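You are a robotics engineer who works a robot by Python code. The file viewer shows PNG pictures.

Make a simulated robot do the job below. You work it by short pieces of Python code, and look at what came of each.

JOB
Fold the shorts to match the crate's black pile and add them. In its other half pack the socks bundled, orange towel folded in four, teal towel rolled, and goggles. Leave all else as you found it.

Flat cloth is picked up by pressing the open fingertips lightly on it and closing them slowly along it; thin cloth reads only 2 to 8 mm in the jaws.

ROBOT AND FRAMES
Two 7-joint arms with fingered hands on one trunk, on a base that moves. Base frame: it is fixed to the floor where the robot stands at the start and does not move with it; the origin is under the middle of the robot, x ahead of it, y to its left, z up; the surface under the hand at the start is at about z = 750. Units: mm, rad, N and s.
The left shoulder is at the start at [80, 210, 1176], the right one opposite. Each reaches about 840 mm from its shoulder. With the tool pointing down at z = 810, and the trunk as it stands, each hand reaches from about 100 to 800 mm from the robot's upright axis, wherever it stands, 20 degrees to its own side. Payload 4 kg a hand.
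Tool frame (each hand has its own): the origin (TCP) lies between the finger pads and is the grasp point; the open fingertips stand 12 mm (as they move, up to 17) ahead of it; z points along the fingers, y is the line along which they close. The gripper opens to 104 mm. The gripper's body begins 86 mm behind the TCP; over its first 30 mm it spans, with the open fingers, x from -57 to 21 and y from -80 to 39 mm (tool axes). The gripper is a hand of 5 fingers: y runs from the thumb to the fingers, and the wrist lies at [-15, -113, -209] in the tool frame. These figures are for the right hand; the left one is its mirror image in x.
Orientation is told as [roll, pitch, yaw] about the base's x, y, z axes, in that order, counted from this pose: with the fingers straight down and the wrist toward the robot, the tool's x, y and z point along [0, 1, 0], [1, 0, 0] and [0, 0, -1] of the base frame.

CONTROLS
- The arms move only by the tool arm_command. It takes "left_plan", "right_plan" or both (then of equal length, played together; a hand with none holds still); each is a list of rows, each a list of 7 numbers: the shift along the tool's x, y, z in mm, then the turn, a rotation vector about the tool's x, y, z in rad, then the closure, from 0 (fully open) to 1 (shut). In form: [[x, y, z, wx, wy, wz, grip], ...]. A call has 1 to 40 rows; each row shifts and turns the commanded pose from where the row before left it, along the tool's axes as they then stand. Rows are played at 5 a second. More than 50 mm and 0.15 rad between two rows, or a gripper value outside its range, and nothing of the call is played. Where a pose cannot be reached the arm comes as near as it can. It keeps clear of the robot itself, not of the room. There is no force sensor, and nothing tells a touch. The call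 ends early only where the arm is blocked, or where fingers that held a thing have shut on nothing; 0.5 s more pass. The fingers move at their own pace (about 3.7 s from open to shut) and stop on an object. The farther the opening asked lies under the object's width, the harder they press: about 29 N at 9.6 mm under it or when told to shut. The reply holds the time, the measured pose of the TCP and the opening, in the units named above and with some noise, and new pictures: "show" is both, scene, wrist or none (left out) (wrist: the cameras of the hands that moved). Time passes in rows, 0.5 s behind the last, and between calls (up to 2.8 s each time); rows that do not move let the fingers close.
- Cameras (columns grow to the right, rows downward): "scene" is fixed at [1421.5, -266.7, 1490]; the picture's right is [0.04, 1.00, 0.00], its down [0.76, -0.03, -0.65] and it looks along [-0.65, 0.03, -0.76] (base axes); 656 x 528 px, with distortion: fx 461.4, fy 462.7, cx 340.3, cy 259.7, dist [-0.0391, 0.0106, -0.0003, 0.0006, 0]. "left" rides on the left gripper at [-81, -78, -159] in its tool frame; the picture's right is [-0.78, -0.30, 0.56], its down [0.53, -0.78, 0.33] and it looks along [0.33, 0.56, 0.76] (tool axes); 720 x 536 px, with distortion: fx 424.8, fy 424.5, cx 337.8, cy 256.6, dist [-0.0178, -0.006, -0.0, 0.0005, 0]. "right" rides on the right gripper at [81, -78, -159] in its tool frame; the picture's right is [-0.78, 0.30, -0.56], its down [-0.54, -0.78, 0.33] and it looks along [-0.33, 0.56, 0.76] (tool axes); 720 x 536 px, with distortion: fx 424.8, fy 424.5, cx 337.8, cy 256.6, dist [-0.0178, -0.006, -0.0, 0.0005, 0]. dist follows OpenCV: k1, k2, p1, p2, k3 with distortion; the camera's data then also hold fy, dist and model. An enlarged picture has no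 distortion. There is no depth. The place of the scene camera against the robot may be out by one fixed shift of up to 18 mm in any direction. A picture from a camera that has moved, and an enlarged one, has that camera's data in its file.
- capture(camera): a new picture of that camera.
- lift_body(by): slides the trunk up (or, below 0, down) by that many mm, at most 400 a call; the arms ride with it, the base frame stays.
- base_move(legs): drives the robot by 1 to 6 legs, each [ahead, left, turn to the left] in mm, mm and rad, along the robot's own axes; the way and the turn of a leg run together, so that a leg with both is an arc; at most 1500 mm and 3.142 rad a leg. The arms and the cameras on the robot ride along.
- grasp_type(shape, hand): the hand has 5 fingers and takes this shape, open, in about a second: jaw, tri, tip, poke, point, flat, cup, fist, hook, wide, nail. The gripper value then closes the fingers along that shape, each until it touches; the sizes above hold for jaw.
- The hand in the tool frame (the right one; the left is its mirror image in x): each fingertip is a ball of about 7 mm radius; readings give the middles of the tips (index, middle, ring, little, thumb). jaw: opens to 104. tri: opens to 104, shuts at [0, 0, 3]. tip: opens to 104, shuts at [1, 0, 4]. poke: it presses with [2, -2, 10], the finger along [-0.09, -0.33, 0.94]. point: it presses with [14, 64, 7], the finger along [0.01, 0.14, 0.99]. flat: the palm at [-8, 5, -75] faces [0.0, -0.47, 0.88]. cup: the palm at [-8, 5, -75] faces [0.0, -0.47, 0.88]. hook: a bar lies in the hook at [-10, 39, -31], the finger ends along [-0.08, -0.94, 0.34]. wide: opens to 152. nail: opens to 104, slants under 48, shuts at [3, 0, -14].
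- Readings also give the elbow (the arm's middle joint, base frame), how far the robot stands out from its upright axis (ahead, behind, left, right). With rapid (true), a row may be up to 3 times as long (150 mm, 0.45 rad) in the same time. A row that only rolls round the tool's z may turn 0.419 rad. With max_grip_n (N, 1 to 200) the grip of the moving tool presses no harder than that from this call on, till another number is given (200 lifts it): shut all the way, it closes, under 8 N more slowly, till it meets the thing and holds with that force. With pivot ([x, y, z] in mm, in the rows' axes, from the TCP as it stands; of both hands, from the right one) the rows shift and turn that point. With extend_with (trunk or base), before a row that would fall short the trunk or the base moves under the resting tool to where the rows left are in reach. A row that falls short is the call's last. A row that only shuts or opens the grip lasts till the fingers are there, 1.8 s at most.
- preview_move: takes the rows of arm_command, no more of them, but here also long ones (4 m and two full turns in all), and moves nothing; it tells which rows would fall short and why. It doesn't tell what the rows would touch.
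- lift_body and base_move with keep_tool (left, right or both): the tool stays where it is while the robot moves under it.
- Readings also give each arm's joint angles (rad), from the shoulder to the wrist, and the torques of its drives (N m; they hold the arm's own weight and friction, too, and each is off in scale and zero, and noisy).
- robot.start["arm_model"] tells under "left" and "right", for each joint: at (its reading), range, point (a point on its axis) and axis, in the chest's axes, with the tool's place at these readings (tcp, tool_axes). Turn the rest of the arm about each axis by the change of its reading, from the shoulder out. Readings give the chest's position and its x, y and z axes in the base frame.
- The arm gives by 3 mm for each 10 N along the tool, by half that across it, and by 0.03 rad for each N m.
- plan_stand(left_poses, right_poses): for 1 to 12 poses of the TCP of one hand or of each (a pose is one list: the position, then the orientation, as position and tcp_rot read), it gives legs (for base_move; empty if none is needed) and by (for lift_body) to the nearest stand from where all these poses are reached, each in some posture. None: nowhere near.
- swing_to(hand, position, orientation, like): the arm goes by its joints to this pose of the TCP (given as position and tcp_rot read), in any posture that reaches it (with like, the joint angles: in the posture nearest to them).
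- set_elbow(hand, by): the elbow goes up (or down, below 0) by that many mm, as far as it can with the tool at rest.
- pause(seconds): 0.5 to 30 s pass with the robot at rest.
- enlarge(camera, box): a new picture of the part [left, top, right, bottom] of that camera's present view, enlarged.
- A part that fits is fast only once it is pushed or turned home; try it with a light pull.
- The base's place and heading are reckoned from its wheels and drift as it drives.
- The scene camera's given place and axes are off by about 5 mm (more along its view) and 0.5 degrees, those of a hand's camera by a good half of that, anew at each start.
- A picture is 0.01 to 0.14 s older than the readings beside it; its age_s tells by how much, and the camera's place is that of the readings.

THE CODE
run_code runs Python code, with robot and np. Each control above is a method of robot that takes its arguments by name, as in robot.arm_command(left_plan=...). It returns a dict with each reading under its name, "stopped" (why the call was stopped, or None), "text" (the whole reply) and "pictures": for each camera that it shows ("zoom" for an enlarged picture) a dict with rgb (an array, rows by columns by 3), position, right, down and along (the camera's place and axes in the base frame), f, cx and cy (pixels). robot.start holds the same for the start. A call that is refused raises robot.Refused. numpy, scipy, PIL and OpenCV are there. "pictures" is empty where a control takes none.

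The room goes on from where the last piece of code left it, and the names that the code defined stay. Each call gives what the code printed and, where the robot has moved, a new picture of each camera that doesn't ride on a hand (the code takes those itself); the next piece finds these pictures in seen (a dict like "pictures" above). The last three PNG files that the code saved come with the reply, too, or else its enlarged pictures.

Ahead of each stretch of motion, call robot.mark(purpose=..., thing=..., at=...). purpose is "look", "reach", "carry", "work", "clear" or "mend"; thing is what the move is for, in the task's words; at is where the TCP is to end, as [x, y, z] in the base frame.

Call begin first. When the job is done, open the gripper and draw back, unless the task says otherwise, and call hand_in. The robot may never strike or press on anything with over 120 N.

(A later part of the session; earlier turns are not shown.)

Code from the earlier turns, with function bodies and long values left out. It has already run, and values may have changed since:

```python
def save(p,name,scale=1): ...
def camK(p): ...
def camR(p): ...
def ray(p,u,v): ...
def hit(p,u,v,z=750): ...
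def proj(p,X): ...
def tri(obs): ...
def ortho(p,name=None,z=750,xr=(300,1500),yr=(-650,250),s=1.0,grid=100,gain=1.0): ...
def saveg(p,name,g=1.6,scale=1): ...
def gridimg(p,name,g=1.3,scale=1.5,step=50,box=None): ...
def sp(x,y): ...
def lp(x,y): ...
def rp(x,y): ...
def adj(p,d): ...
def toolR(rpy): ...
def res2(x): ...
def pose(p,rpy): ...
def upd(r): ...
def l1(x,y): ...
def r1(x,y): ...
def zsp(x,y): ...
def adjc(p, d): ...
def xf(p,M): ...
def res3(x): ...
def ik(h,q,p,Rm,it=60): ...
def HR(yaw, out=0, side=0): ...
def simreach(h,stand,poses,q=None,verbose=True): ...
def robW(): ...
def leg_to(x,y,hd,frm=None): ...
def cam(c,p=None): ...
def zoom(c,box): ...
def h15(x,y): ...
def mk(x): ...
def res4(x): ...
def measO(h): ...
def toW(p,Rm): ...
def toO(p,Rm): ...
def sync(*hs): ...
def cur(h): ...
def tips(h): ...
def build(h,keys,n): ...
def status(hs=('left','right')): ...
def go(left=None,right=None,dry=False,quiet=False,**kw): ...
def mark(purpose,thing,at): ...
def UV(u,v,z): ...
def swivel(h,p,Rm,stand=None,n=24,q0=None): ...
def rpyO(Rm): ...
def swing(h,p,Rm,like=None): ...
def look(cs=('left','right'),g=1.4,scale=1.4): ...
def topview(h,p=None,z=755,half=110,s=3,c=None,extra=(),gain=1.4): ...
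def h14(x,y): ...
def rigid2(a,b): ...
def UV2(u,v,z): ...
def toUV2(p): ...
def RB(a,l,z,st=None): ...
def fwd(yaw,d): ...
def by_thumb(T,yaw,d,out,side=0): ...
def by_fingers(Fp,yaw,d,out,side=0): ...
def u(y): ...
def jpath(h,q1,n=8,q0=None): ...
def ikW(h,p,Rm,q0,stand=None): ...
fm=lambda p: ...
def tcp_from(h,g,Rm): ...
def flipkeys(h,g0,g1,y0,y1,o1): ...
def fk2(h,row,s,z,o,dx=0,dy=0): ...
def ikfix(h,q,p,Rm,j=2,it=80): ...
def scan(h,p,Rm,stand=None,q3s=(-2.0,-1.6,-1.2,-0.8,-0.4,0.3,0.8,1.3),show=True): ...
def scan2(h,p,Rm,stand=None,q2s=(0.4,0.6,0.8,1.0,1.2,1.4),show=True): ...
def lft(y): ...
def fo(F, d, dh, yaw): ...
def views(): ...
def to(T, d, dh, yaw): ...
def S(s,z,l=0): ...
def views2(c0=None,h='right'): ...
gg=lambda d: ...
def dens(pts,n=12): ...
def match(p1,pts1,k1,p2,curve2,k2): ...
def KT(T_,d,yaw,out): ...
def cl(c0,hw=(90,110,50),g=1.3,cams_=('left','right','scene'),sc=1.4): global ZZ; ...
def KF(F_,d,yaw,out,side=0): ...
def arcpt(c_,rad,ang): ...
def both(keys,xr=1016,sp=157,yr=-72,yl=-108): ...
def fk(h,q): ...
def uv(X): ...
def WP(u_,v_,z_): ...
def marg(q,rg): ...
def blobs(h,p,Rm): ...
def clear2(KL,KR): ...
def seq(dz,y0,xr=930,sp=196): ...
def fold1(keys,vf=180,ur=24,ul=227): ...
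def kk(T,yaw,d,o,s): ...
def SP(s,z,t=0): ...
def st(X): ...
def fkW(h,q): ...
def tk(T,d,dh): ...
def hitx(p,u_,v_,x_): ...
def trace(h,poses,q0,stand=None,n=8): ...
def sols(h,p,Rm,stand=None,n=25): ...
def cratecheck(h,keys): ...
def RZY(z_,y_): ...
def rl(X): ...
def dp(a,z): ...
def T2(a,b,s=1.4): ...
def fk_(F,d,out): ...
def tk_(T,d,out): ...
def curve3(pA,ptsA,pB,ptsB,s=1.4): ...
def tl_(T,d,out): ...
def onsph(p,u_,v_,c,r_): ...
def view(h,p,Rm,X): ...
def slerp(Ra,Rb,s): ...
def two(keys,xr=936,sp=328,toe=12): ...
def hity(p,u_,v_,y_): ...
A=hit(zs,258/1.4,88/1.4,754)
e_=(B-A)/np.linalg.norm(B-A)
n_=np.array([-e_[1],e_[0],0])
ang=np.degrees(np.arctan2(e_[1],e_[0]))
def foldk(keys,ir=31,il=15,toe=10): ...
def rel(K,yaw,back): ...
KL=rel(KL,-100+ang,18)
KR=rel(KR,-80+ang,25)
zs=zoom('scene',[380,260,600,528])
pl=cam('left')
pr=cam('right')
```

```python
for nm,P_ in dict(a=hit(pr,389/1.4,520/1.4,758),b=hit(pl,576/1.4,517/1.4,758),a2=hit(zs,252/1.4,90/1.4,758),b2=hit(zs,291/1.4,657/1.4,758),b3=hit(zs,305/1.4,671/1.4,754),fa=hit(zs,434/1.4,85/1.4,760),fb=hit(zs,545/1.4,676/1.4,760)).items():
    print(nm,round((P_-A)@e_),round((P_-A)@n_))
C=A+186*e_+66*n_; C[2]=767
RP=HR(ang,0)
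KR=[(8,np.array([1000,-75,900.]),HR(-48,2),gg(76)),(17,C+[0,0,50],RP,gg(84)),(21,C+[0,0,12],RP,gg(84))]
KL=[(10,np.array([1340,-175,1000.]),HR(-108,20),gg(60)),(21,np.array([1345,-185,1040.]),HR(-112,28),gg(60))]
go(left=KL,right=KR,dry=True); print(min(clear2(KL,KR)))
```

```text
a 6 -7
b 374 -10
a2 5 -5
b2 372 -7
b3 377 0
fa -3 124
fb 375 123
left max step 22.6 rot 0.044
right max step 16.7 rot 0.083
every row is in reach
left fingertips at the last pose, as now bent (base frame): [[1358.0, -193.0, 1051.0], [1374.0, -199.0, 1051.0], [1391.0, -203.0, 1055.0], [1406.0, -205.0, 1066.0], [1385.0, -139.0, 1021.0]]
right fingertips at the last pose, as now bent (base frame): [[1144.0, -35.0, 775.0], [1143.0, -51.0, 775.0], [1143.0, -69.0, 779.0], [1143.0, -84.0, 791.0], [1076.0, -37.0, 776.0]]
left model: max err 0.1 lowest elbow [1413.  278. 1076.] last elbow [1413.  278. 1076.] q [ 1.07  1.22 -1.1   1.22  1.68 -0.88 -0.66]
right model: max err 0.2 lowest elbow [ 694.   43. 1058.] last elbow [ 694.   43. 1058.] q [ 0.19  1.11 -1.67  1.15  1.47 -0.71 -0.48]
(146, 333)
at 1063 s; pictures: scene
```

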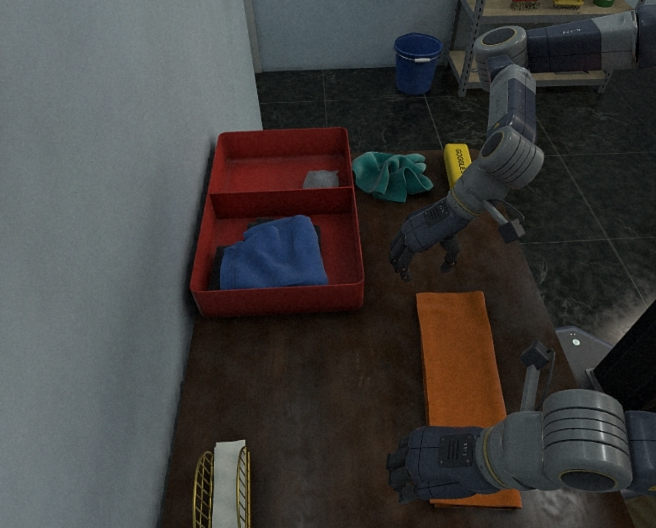

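```python
C=A+186*e_+64*n_; C[2]=767
KR=[(8,np.array([1000,-75,900.]),HR(-48,2),gg(76)),(17,C+[0,0,50],RP,gg(86)),(21,C+[0,0,8],RP,gg(86)),(23,C+[0,0,-0.5],RP,gg(86))]
KL=[(10,np.array([1340,-175,1000.]),HR(-108,20),gg(60)),(21,np.array([1345,-185,1040.]),HR(-112,28),gg(60))]
mark('reach','orange towel',C)
go(left=KL,right=KR)
cl(C,hw=(200,300,110),cams_=('right','scene'))
```

```text
left at [1344.7 -186.  1039.2] off [-0.3 -1.  -0.8] rot off [-0.   0.1 -0.3] open 47.0 elbow [1412.  279. 1077.] q [ 1.08  1.22 -1.1   1.23  1.69 -0.88 -0.67] tq [0.07, 12.44, 5.28, 3.05, 0.53, 1.03, -0.02]
   tips [[-5.7, 29.6, 3.9], [11.4, 30.0, 4.3], [29.1, 31.0, 0.3], [42.5, 32.7, -11.6], [0.1, -30.4, 3.4]] low z [1042.7 1042.5 1046.5 1057.7 1014.9]
right at [1084.3  -52.1  767.2] off [0.4 0.8 0.7] rot off [0.1 0.1 0.2] open 69.1 elbow [ 695.   48. 1047.] q [ 0.18  1.08 -1.64  1.13  1.45 -0.72 -0.51] tq [-0.1, 10.35, 5.36, 3.16, 0.14, 0.89, -0.04]
   tips [[5.5, 41.9, 4.1], [-10.1, 42.5, 3.6], [-28.0, 42.7, 0.3], [-41.6, 41.9, -11.1], [0.2, -44.0, 2.6]] low z [756.  756.5 759.8 771.1 757.7]
t 1067.7 chest z 1187.8
at 1068 s; pictures: scene, s2.png, s3.png
```

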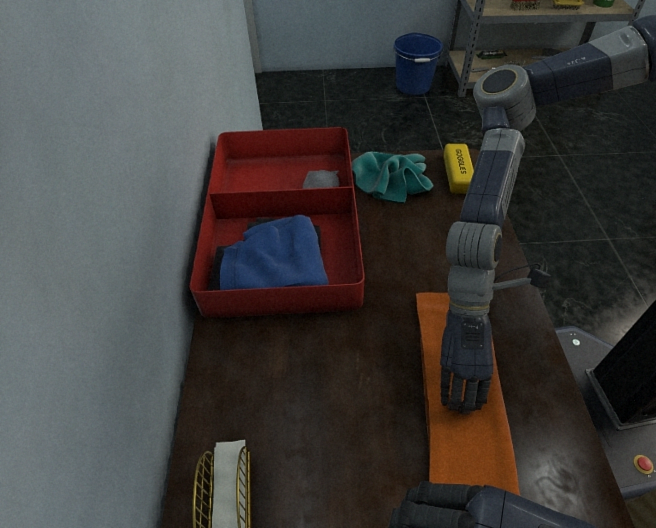

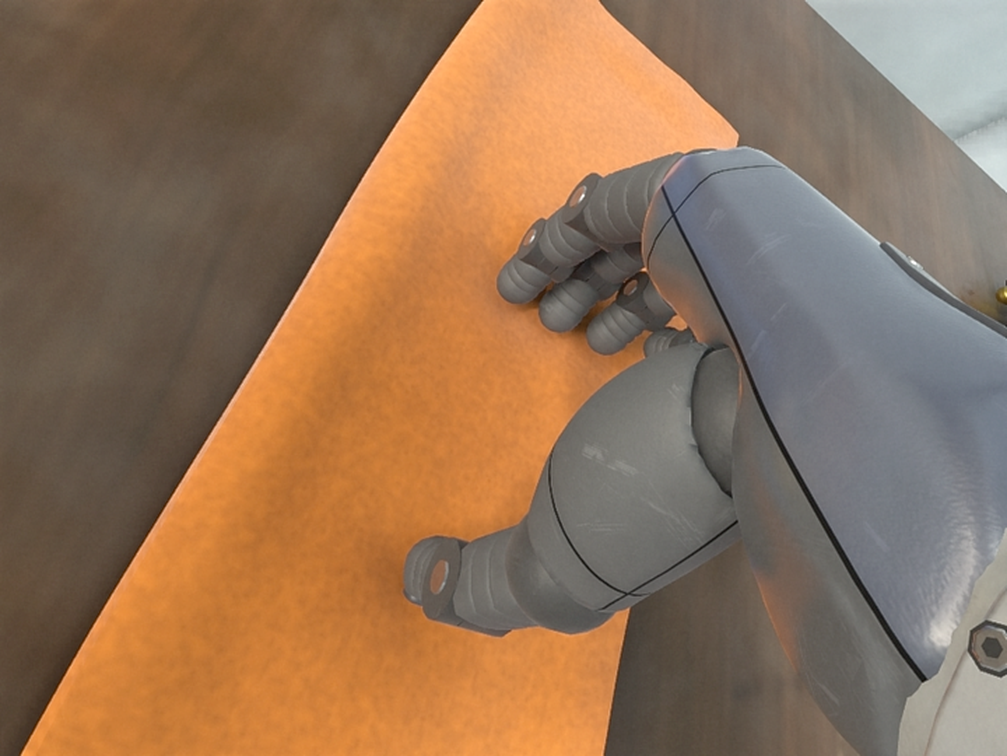

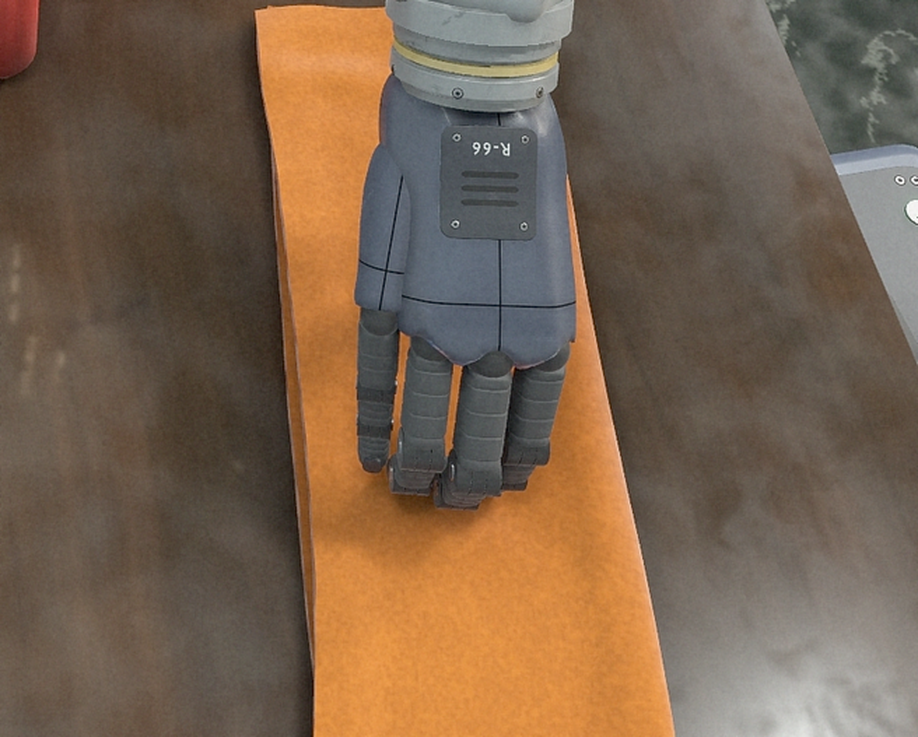

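```python
RP=HR(ang,1.0)
KR=[(1,C+[0,0,-2],RP,gg(86)),(9,C+[0,0,-2],RP,gg(48))]
mark('work','orange towel',C)
go(right=KR,max_grip_n=14)
cl(C,hw=(200,300,130),cams_=('right','scene'))
```

```text
right at [1084.6  -52.3  766.3] off [0.7 0.6 1.3] rot off [0.2 0.1 0.2] open 27.5 elbow [ 692.   50. 1043.] q [ 0.19  1.06 -1.63  1.13  1.45 -0.71 -0.53] tq [0.44, 10.82, 4.76, 2.72, 0.09, 0.31, -0.01]
   tips [[6.1, 17.4, 3.1], [-11.8, 20.8, 2.8], [-28.3, 18.0, -0.7], [-43.1, 19.0, -12.2], [1.4, -12.9, 0.5]] low z [756.5 756.8 760.2 771.7 758.6]
t 1071.8 chest z 1187.8
at 1072 s; pictures: scene, s2.png, s3.png
```

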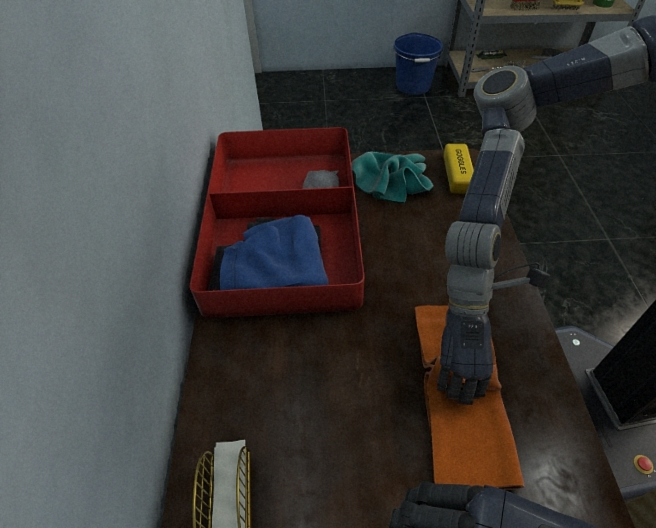

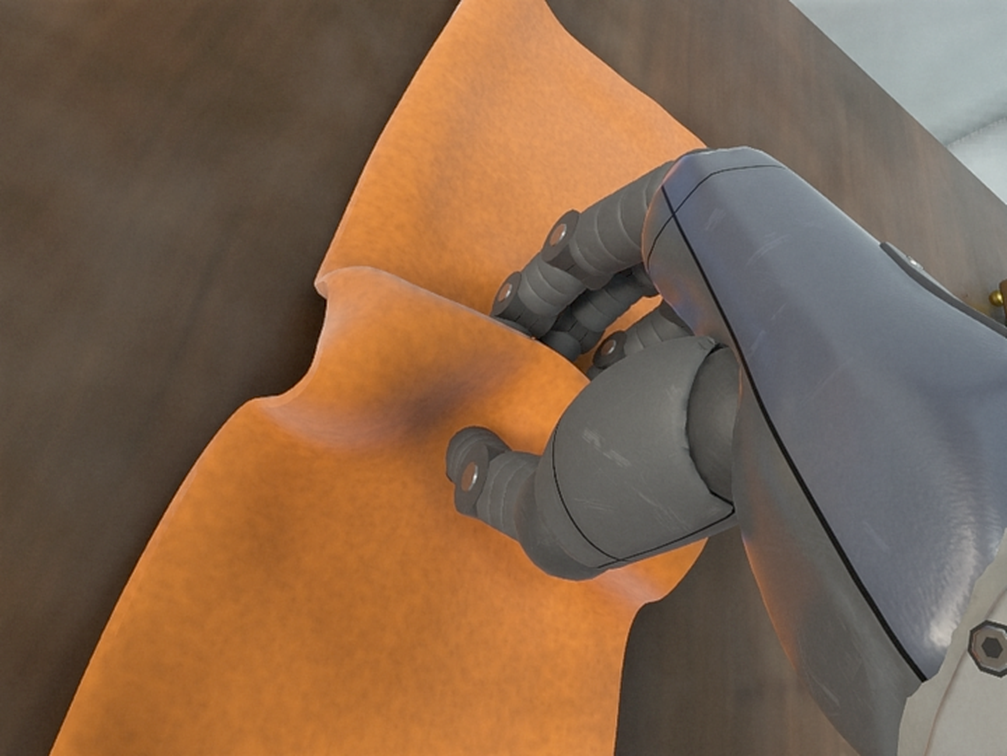

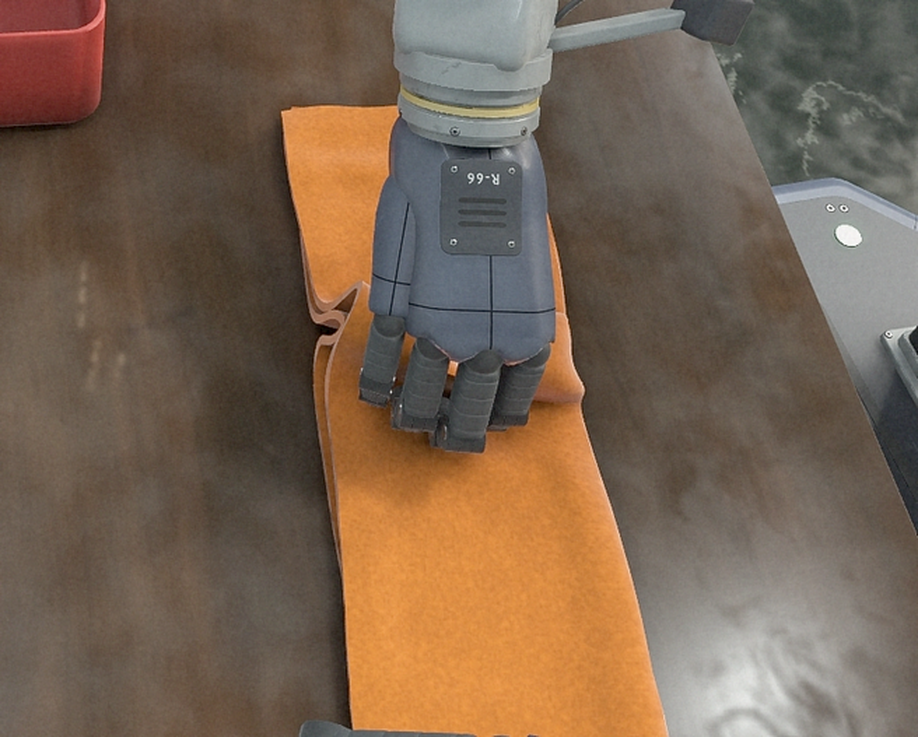

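```python
Zs=ZZ['scene']
print([ (round((hit(Zs,a/1.4,b/1.4,758)-A)@e_),round((hit(Zs,a/1.4,b/1.4,758)-A)@n_)) for a,b in [(282,111)]])
KR=[(5,C+[0,0,-1],RP,1.0),(7,C+[0,0,1],RP,1.0),(11,C+[0,0,40],RP,1.0)]
go(right=KR)
cl(C+[0,0,25],hw=(200,300,110),cams_=('right','scene'))
```

```text
[(37, -9)]
right at [1084.1  -52.2  806.7] off [ 0.2  0.7 -0.3] rot off [0.2 0.2 0.2] open 15.4 elbow [ 685.   41. 1064.] q [ 0.22  1.14 -1.62  1.22  1.45 -0.76 -0.44] tq [0.4, 11.85, 7.44, 3.3, 0.18, 1.11, 0.04]
   tips [[5.5, 14.3, 3.3], [-10.6, 15.6, 2.8], [-28.2, 11.8, 0.7], [-43.5, 13.2, -12.5], [1.8, -7.4, 1.3]] low z [796.6 797.1 799.1 812.3 798.3]
t 1075.0 chest z 1188.1
at 1075 s; pictures: scene, s2.png, s3.png
```

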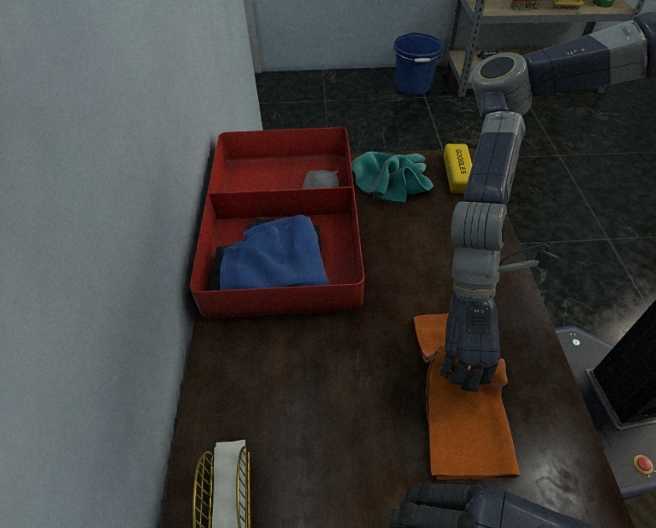

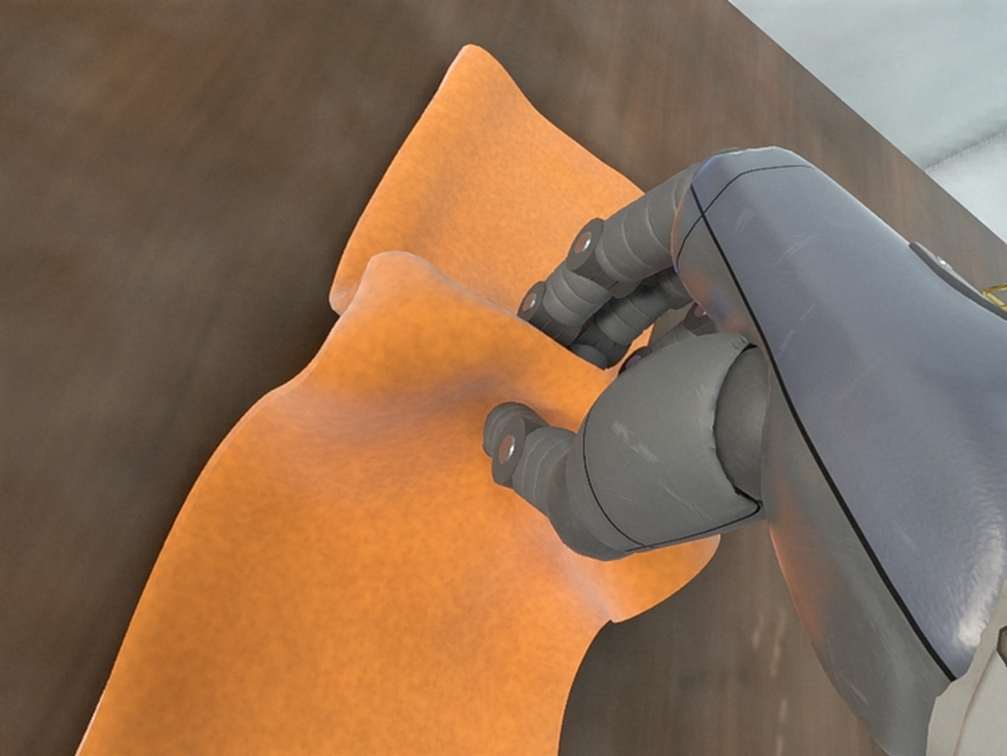

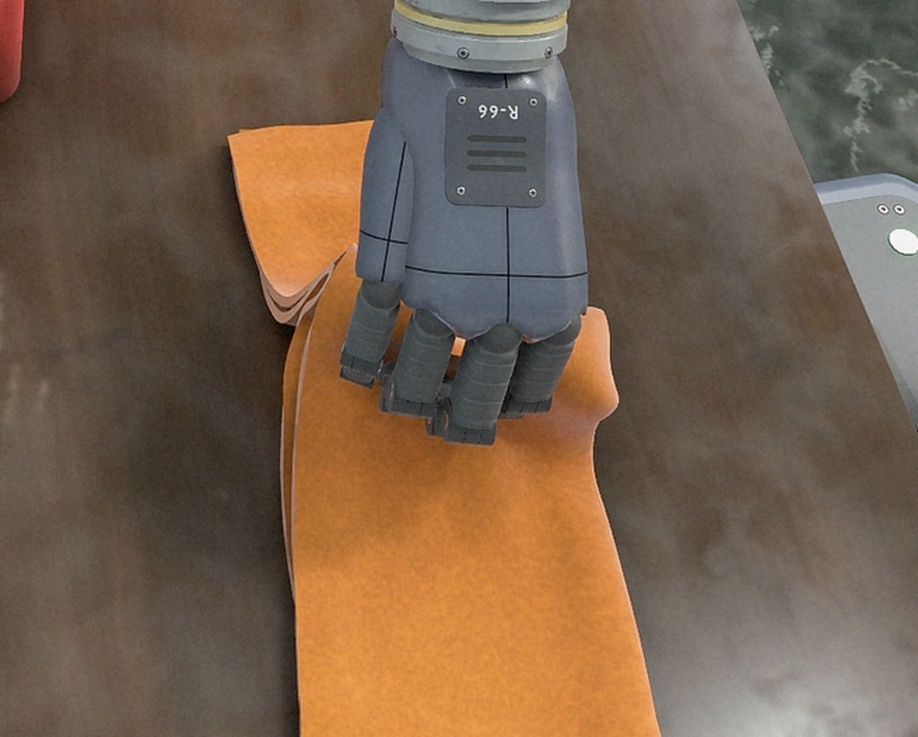

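```python
KR=[(7,C+[0,0,150],RP,1.0),(10,C+[-15,-8,190],HR(-15,6),1.0),(20,np.array([900,-140,1010.]),HR(-72,24),1.0)]
go(right=KR,dry=True)
mark('carry','orange towel',[605,-370,780])
go(right=KR)
cl(np.array([900,-140,930.]),hw=(200,330,90),cams_=('right','scene'))
```

```text
right max step 27.7 rot 0.104
every row is in reach
right fingertips at the last pose, as now bent (base frame): [[940.0, -145.0, 1013.0], [925.0, -152.0, 1013.0], [907.0, -153.0, 1014.0], [892.0, -155.0, 1026.0], [930.0, -128.0, 1006.0]]
right model: max err 0.3 lowest elbow [ 684.   38. 1072.] last elbow [ 539.   98. 1100.] q [ 0.79  1.27 -1.52  1.99  0.41 -1.16  1.1 ]
right at [ 899.5 -141.  1010.4] off [-0.5 -1.   0.4] rot off [-0.   0.1  0. ] open 15.2 elbow [ 536.   97. 1102.] q [ 0.79  1.28 -1.51  1.99  0.41 -1.16  1.11] tq [-0.02, 9.0, 6.9, 2.38, -0.81, 0.74, 0.05]
   tips [[7.2, 13.1, 2.8], [-10.6, 15.6, 2.8], [-28.2, 11.8, 0.7], [-42.8, 12.6, -12.0], [-2.5, -4.4, 0.1]] low z [1006.2 1007.2 1007.6 1019.6 1001.5]
t 1079.5 chest z 1187.9
at 1081 s; pictures: scene, s2.png, s3.png
```

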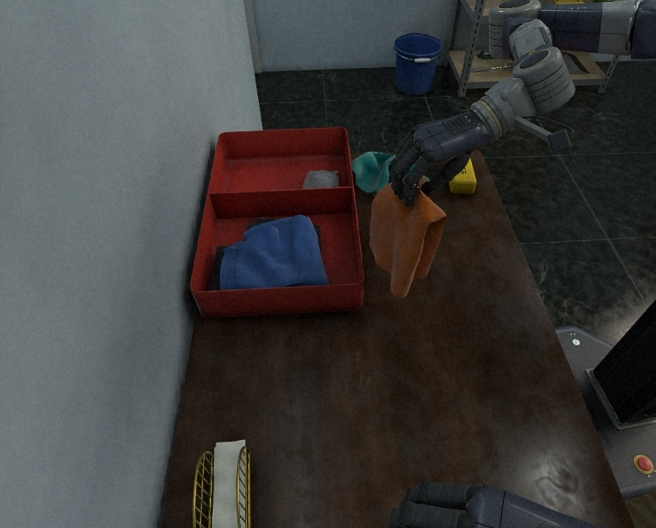

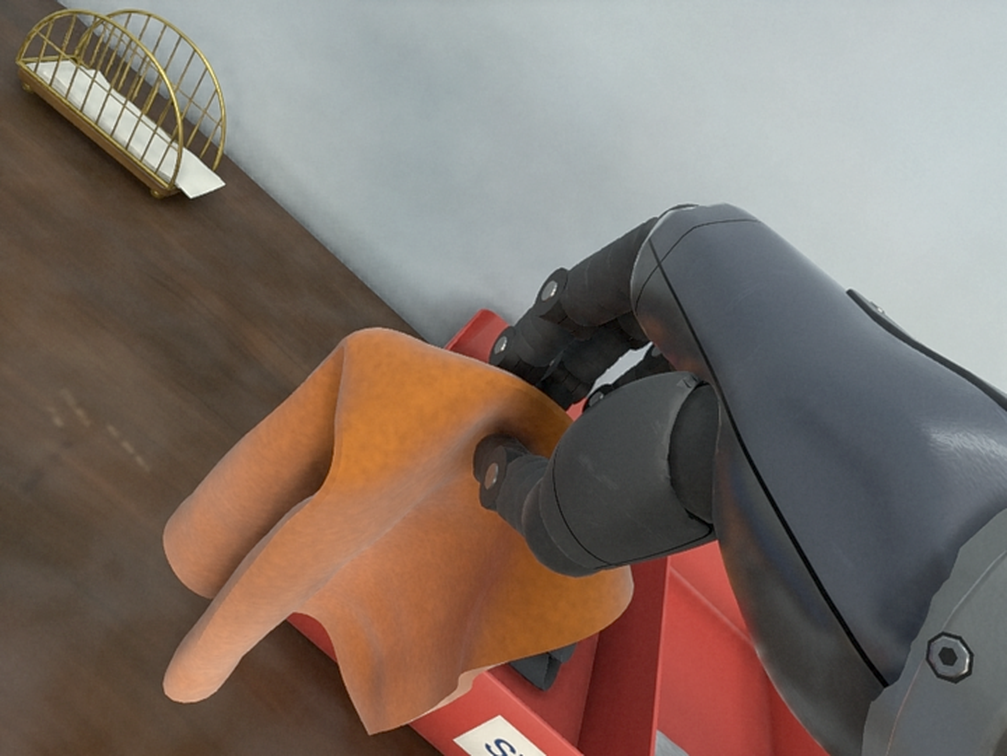

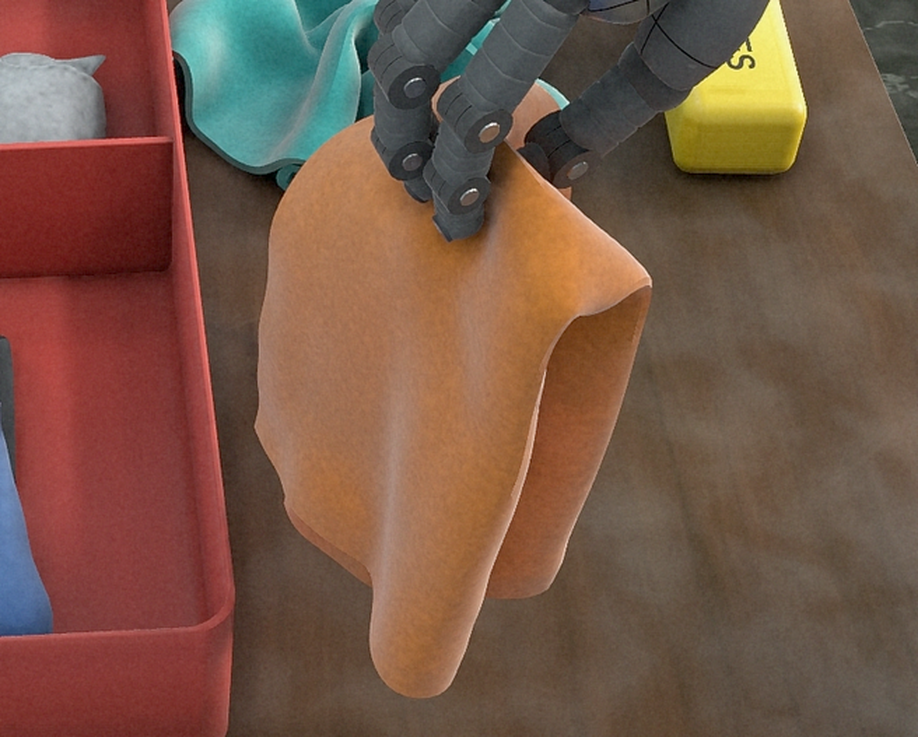

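```python
r=upd(robot.lift_body(by=-110,keep_tool='right')); print(r['stopped']); sync('left'); status()
KR=[(8,np.array([740,-290,1020.]),HR(-86,32),1.0),(15,np.array([612,-430,1005.]),HR(-90,38),1.0),(21,np.array([603,-458,935.]),HR(-90,38),1.0)]
go(right=KR,dry=True); print(cratecheck('right',KR))
```

```text
None
left at [1344.3 -186.4  929.2] off [0. 0. 0.] rot off [0. 0. 0.] open 47.0 elbow [1412.  279.  967.] q [ 1.07  1.22 -1.1   1.22  1.69 -0.88 -0.67] tq [0.53, 11.91, 5.06, 3.42, 0.42, 1.08, 0.0]
   tips [[-5.7, 29.6, 3.9], [11.4, 30.0, 4.3], [29.1, 31.0, 0.3], [42.5, 32.7, -11.6], [0.1, -30.4, 3.4]] low z [932.7 932.5 936.5 947.7 904.9]
right at [ 900.6 -140.4 1010.6] off [ 0.6 -0.4  0.6] rot off [0.  0.2 0.2] open 15.0 elbow [ 544.   75. 1062.] q [ 0.72  1.54 -1.23  1.96  0.77 -1.32  1.01] tq [0.58, 9.58, 6.92, -0.62, -0.8, 1.12, 0.05]
   tips [[7.2, 13.1, 2.8], [-10.6, 15.6, 2.8], [-26.6, 10.5, 0.8], [-42.8, 12.6, -12.0], [-2.5, -4.4, 0.1]] low z [1006.3 1007.4 1007.2 1019.8 1001.7]
t 1085.0 chest z 1078.3
right max step 33.6 rot 0.035
every row is in reach
right fingertips at the last pose, as now bent (base frame): [[651.0, -474.0, 941.0], [633.0, -476.0, 942.0], [617.0, -472.0, 941.0], [600.0, -465.0, 952.0], [641.0, -458.0, 932.0]]
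right model: max err 0.1 lowest elbow [ 576.   60. 1019.] last elbow [ 576.   60. 1019.] q [ 0.61  1.39 -1.22  0.5   1.25 -0.27 -0.08]
(np.float64(109.4), 'row', 21, 'blob', 9, 'wall', 1)
at 1085 s; pictures: scene
```

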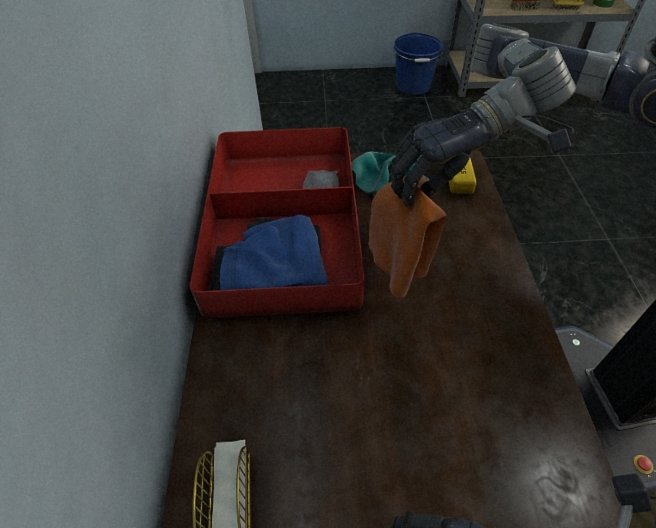

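```python
KR=[(8,np.array([740,-290,1022.]),HR(-86,32),1.0),(15,np.array([598,-420,1015.]),HR(-90,38),1.0),(22,np.array([594,-452,932.]),HR(-90,38),1.0)]
go(right=KR)
cl(np.array([596,-460,840.]),hw=(200,330,75),cams_=('right','scene'))
```

```text
right at [ 594.7 -451.8  932.5] off [0.7 0.2 0.5] rot off [ 0.1  0.2 -0.1] open 14.8 elbow [ 562.   69. 1012.] q [ 0.66  1.37 -1.2   0.58  1.16 -0.29 -0.01] tq [0.14, 17.3, 4.43, 3.52, -0.04, 2.0, 0.04]
   tips [[7.2, 13.1, 2.8], [-10.3, 13.6, 2.3], [-26.6, 10.5, 0.8], [-42.8, 12.6, -12.0], [-2.2, -4.2, 1.2]] low z [931.3 932.1 931.4 942.9 922. ]
t 1090.8 chest z 1077.8
at 1092 s; pictures: scene, s2.png, s3.png
```

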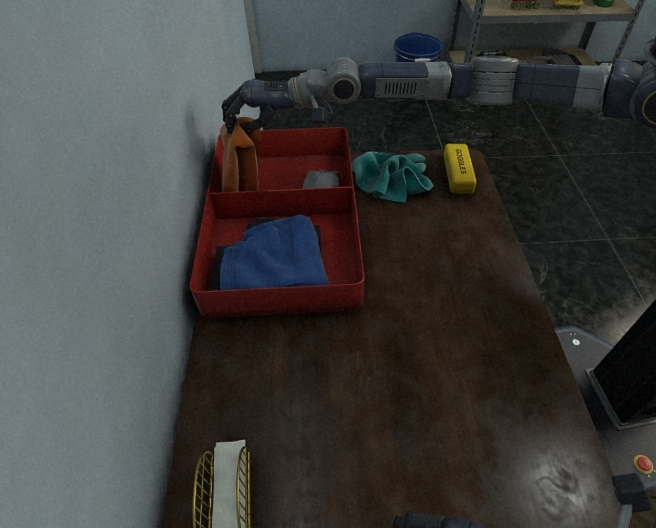

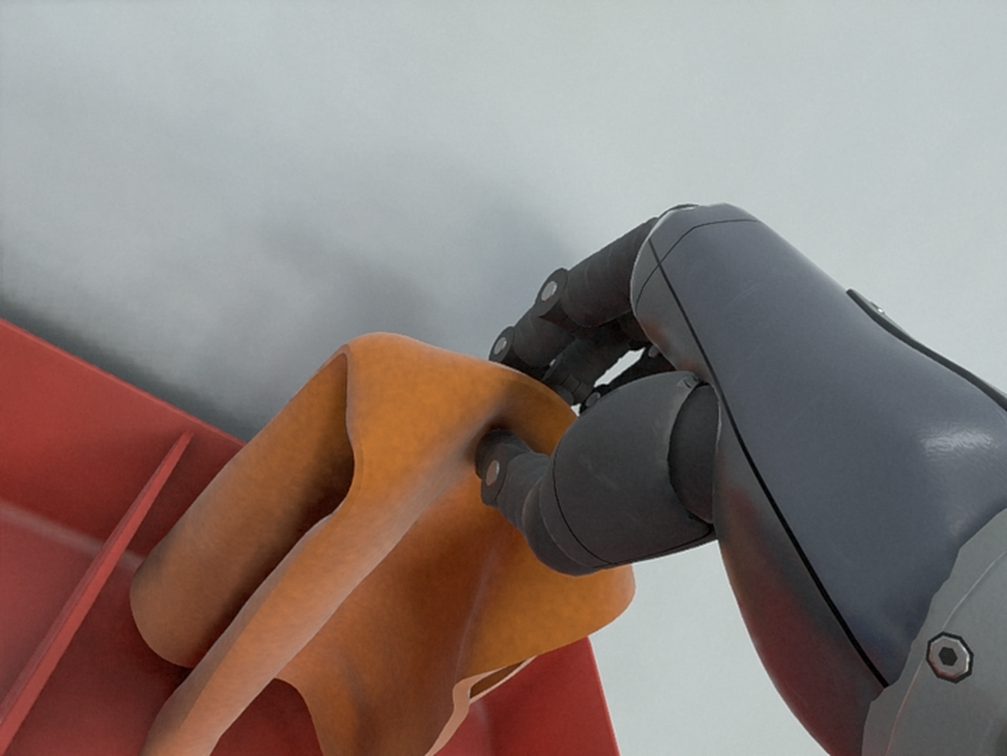

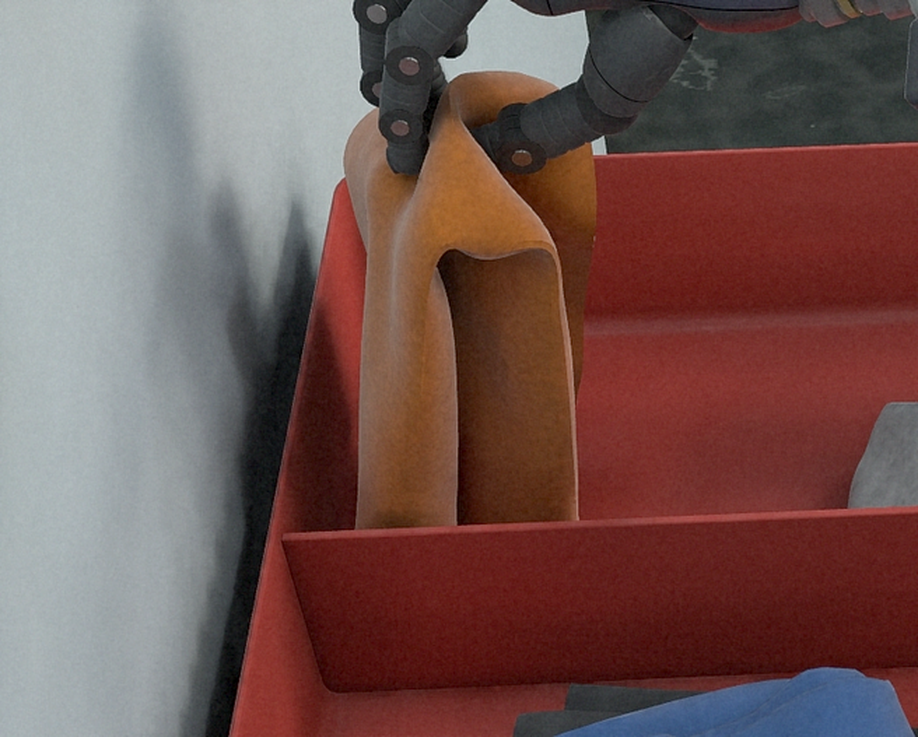

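```python
KR=[(3,np.array([596,-446,912.]),HR(-90,37),1.0),(8,np.array([598,-412,898.]),HR(-90,30),1.0),(13,np.array([600,-378,886.]),HR(-90,22),1.0)]
go(right=KR,dry=True)
go(right=KR)
pr=cam('right'); saveg(pr,'s2.png',1.6,1.4)
cl(np.array([596,-410,820.]),hw=(200,330,75),cams_=('scene',))
```

```text
right max step 8.4 rot 0.028
every row is in reach
right fingertips at the last pose, as now bent (base frame): [[645.0, -394.0, 888.0], [627.0, -396.0, 889.0], [611.0, -393.0, 889.0], [595.0, -389.0, 902.0], [636.0, -378.0, 885.0]]
right model: max err 0.2 lowest elbow [ 543.   88. 1002.] last elbow [ 529.   99. 1007.] q [ 0.82  1.35 -1.27  0.87  1.02 -0.63  0.22]
right at [ 600.4 -378.2  885.9] off [ 0.4 -0.2 -0.1] rot off [ 0.2 -0.1  0. ] open 8.4 elbow [ 525.  101. 1008.] q [ 0.83  1.35 -1.28  0.89  1.02 -0.64  0.23] tq [0.27, 15.11, 6.34, 3.53, -0.16, 1.79, 0.03]
   tips [[5.9, 12.8, 3.0], [-11.7, 12.3, 2.0], [-27.1, 9.0, 0.7], [-42.2, 8.7, -11.7], [-0.8, -3.8, 1.0]] low z [880.9 881.6 881.5 892.9 876.6]
t 1096.0 chest z 1078.0
at 1096 s; pictures: scene, s2.png, s3.png
```

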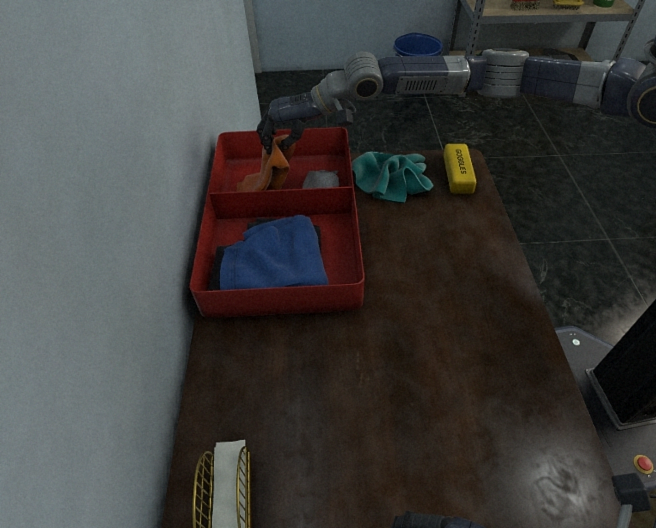

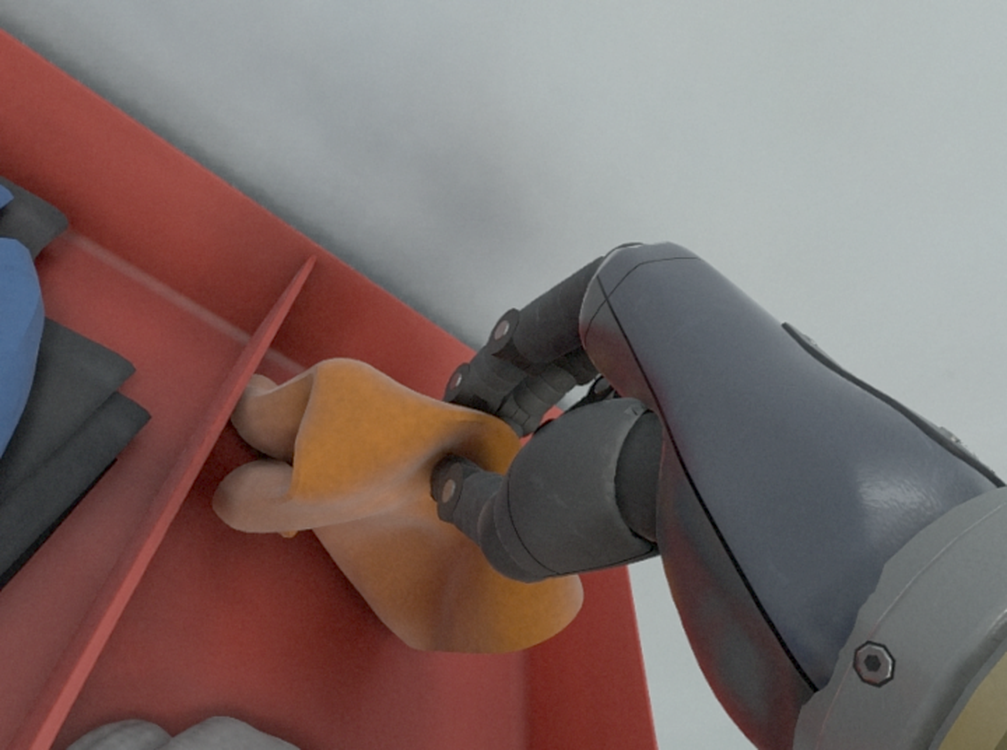

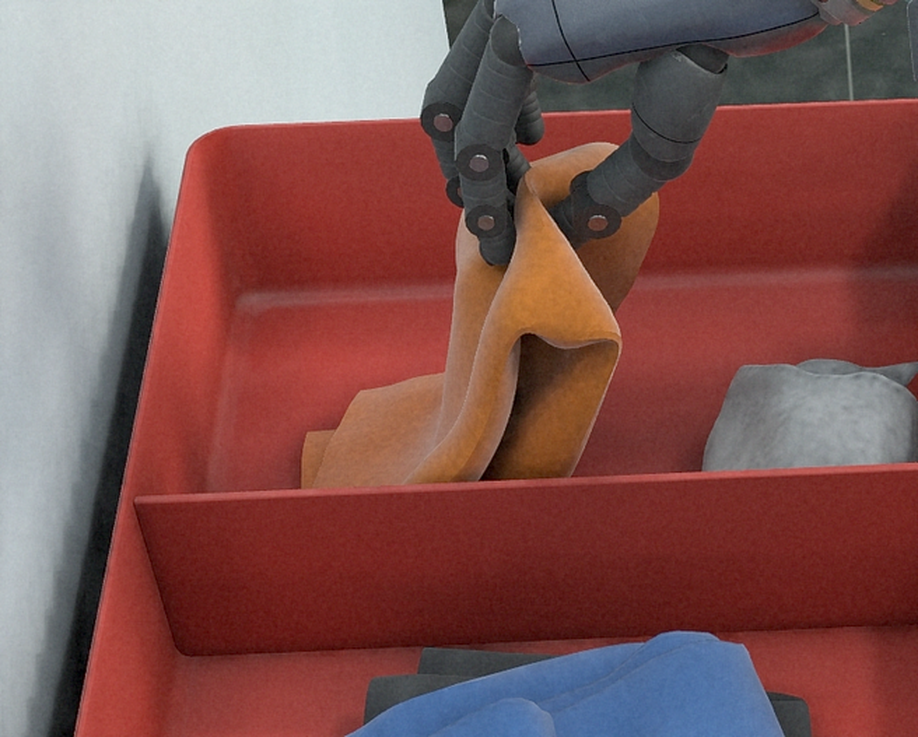

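```python
z1=zoom('right',[130,230,370,490]); saveg(z1,'s1.png',2.0,1.5)
Zs=ZZ['scene']
print([hit(Zs,a/1.4,b/1.4,zz).round() for a,b,zz in [(305,432,758),(360,390,766),(440,375,770)]])
print([hit(pr,a/1.4,b/1.4,zz).round() for a,b,zz in [(213,505,762),(290,535,756),(315,532,758),(410,650,758),(232,420,775)]])
```

```text
[array([ 551., -484.,  758.]), array([ 536., -463.,  766.]), array([ 533., -431.,  770.])]
[array([ 647., -410.,  762.]), array([ 607., -417.,  756.]), array([ 597., -424.,  758.]), array([ 532., -389.,  758.]), array([ 659., -446.,  775.])]
at 1096 s; pictures: s1.png
```

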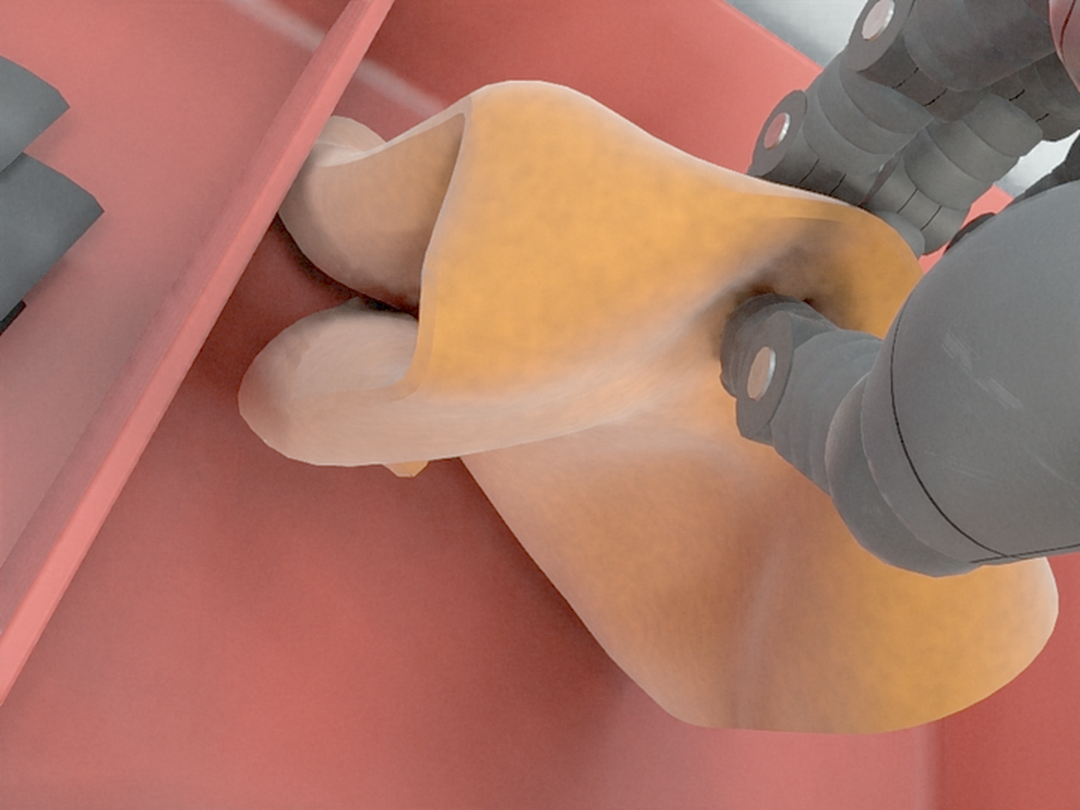

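```python
KR=[(4,np.array([600,-385,922.]),HR(-92,22),1.0),(11,np.array([608,-440,930.]),HR(-106,30),1.0)]
go(right=KR,dry=True)
mark('mend','orange towel',[608,-440,930])
go(right=KR)
pr=cam('right'); saveg(pr,'s2.png',1.8,1.4)
cl(np.array([596,-440,840.]),hw=(200,330,75),cams_=('scene',))
```

```text
right max step 11.9 rot 0.040
every row is in reach
right fingertips at the last pose, as now bent (base frame): [[651.0, -457.0, 933.0], [634.0, -452.0, 934.0], [620.0, -444.0, 934.0], [607.0, -435.0, 945.0], [648.0, -440.0, 928.0]]
right model: max err 0.1 lowest elbow [ 528.   98. 1013.] last elbow [ 584.   52. 1034.] q [ 0.57  1.44 -1.3   0.63  0.54 -0.62  0.81]
right at [ 609.1 -439.8  930.8] off [1.1 0.2 0.8] rot off [ 0.   0.1 -0.1] open 7.9 elbow [ 580.   54. 1032.] q [ 0.58  1.43 -1.28  0.66  0.52 -0.64  0.82] tq [0.49, 16.45, 4.33, 2.95, -0.43, 1.5, 0.04]
   tips [[6.4, 10.9, 4.1], [-10.2, 13.6, 3.9], [-27.0, 7.2, -0.1], [-42.2, 8.7, -11.7], [-2.1, -3.5, 0.7]] low z [925.7 927.2 927.5 938.4 921.4]
t 1098.9 chest z 1078.5
at 1100 s; pictures: scene, s2.png, s3.png
```

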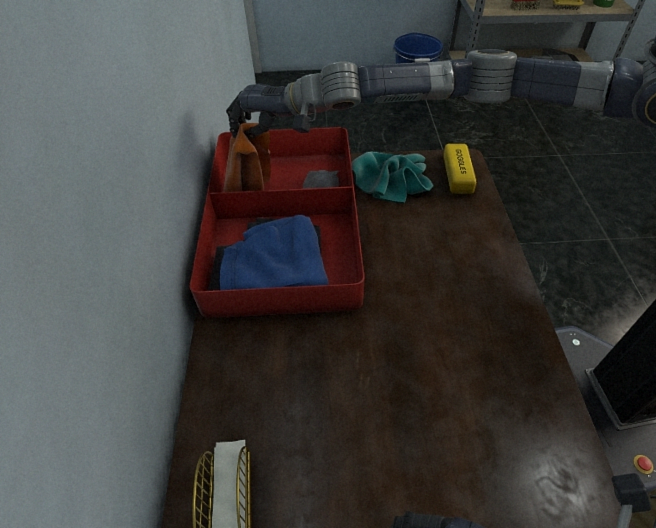

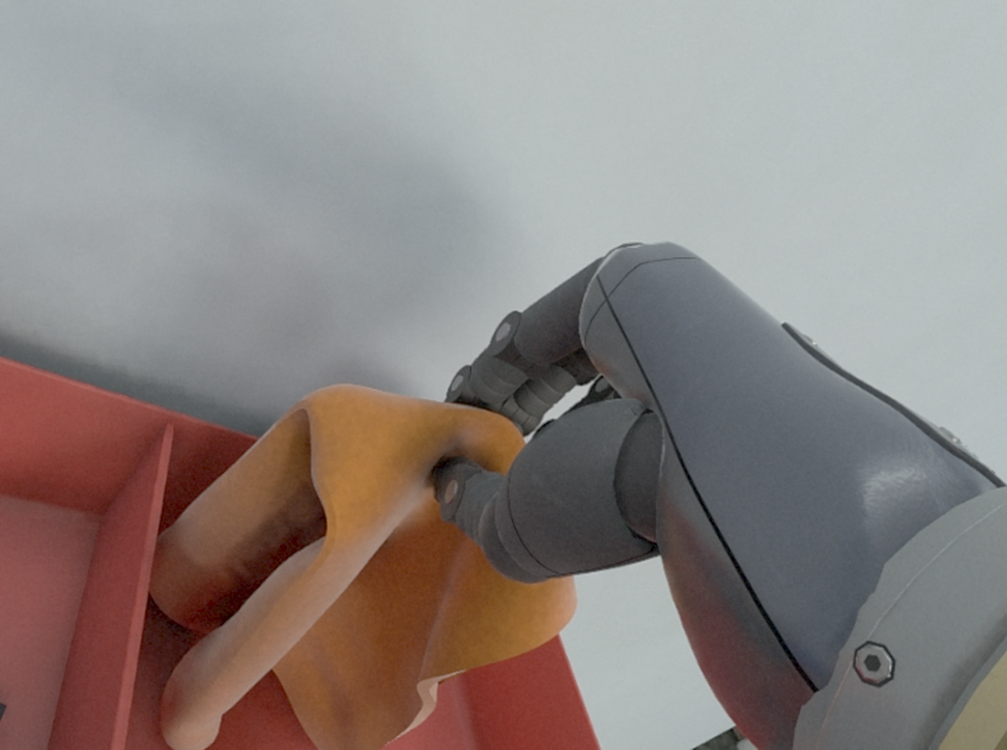

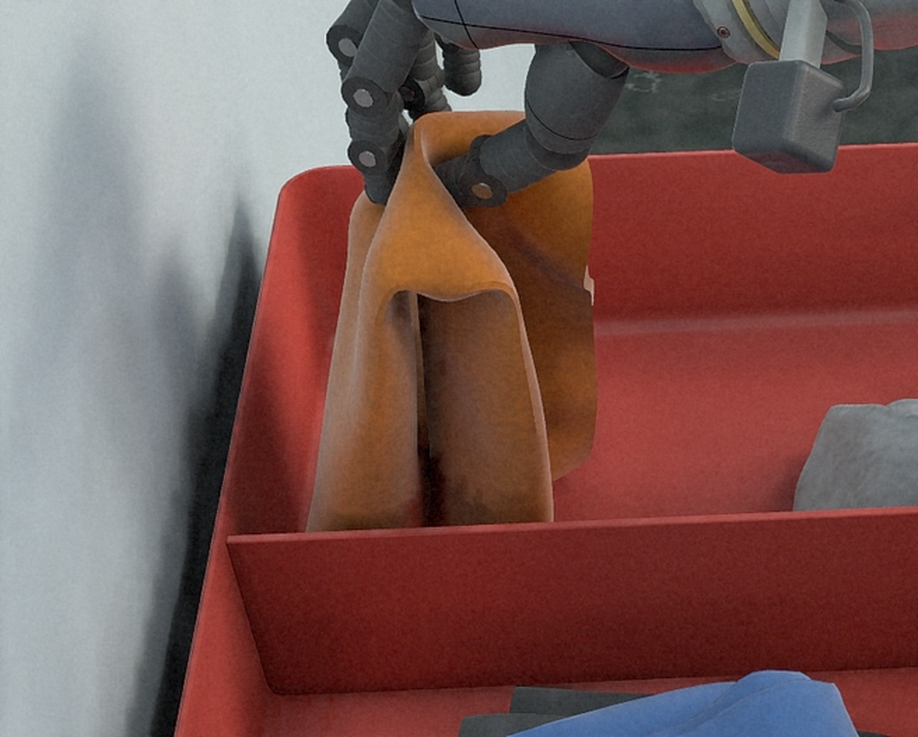

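```python
for nm,(a,b) in dict(finL=(163,715),finEnd=(195,748),finCurl=(220,725),finR=(250,695),junction=(275,670),hollow=(312,740),open=(385,745),fingerTube=(155,600),fingerTube2=(200,630)).items():
    print(nm,[hit(pr,a/1.4,b/1.4,zz).round()[:2].tolist() for zz in (765,778)])
Zs=ZZ['scene']; print('open corner',[hit(Zs,590/1.4,458/1.4,zz).round() for zz in (765,780,795)])
```

```text
finL [[633.0, -431.0], [638.0, -426.0]]
finEnd [[619.0, -420.0], [624.0, -415.0]]
finCurl [[609.0, -429.0], [615.0, -423.0]]
finR [[596.0, -442.0], [603.0, -436.0]]
junction [[584.0, -454.0], [591.0, -447.0]]
hollow [[566.0, -424.0], [574.0, -419.0]]
open [[526.0, -422.0], [535.0, -417.0]]
fingerTube [[643.0, -480.0], [647.0, -472.0]]
fingerTube2 [[621.0, -468.0], [627.0, -461.0]]
open corner [array([ 554., -407.,  765.]), array([ 572., -404.,  780.]), array([ 591., -402.,  795.])]
at 1100 s; pictures: none, as the robot has not moved
```

```python
KR=[(2,np.array([608,-438,918.]),HR(-106,30),1.0),(7,np.array([606,-408,903.]),HR(-106,26),1.0),(12,np.array([605,-376,890.]),HR(-105,20),1.0)]
mark('carry','orange towel',[603,-365,780])
go(right=KR)
pr=cam('right'); saveg(pr,'s2.png',1.8,1.4)
z1=zoom('right',[110,230,430,520]); saveg(z1,'s1.png',2.0,1.5)
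cl(np.array([596,-410,820.]),hw=(200,330,75),cams_=('scene',))
```

```text
right at [ 605.8 -376.2  890.6] off [ 0.8 -0.2  0.6] rot off [ 0.  -0.   0.1] open 7.9 elbow [ 539.   86. 1019.] q [ 0.76  1.39 -1.33  0.94  0.67 -0.83  0.75] tq [0.52, 14.98, 6.39, 2.3, -0.35, 1.43, -0.01]
   tips [[6.4, 10.9, 4.1], [-11.5, 11.6, 3.0], [-27.0, 7.2, -0.1], [-42.2, 8.7, -11.7], [-2.1, -3.5, 0.7]] low z [883.5 884.7 886.2 897.6 881.7]
t 1102.8 chest z 1077.7
at 1103 s; pictures: scene, s2.png, s1.png, s3.png
```

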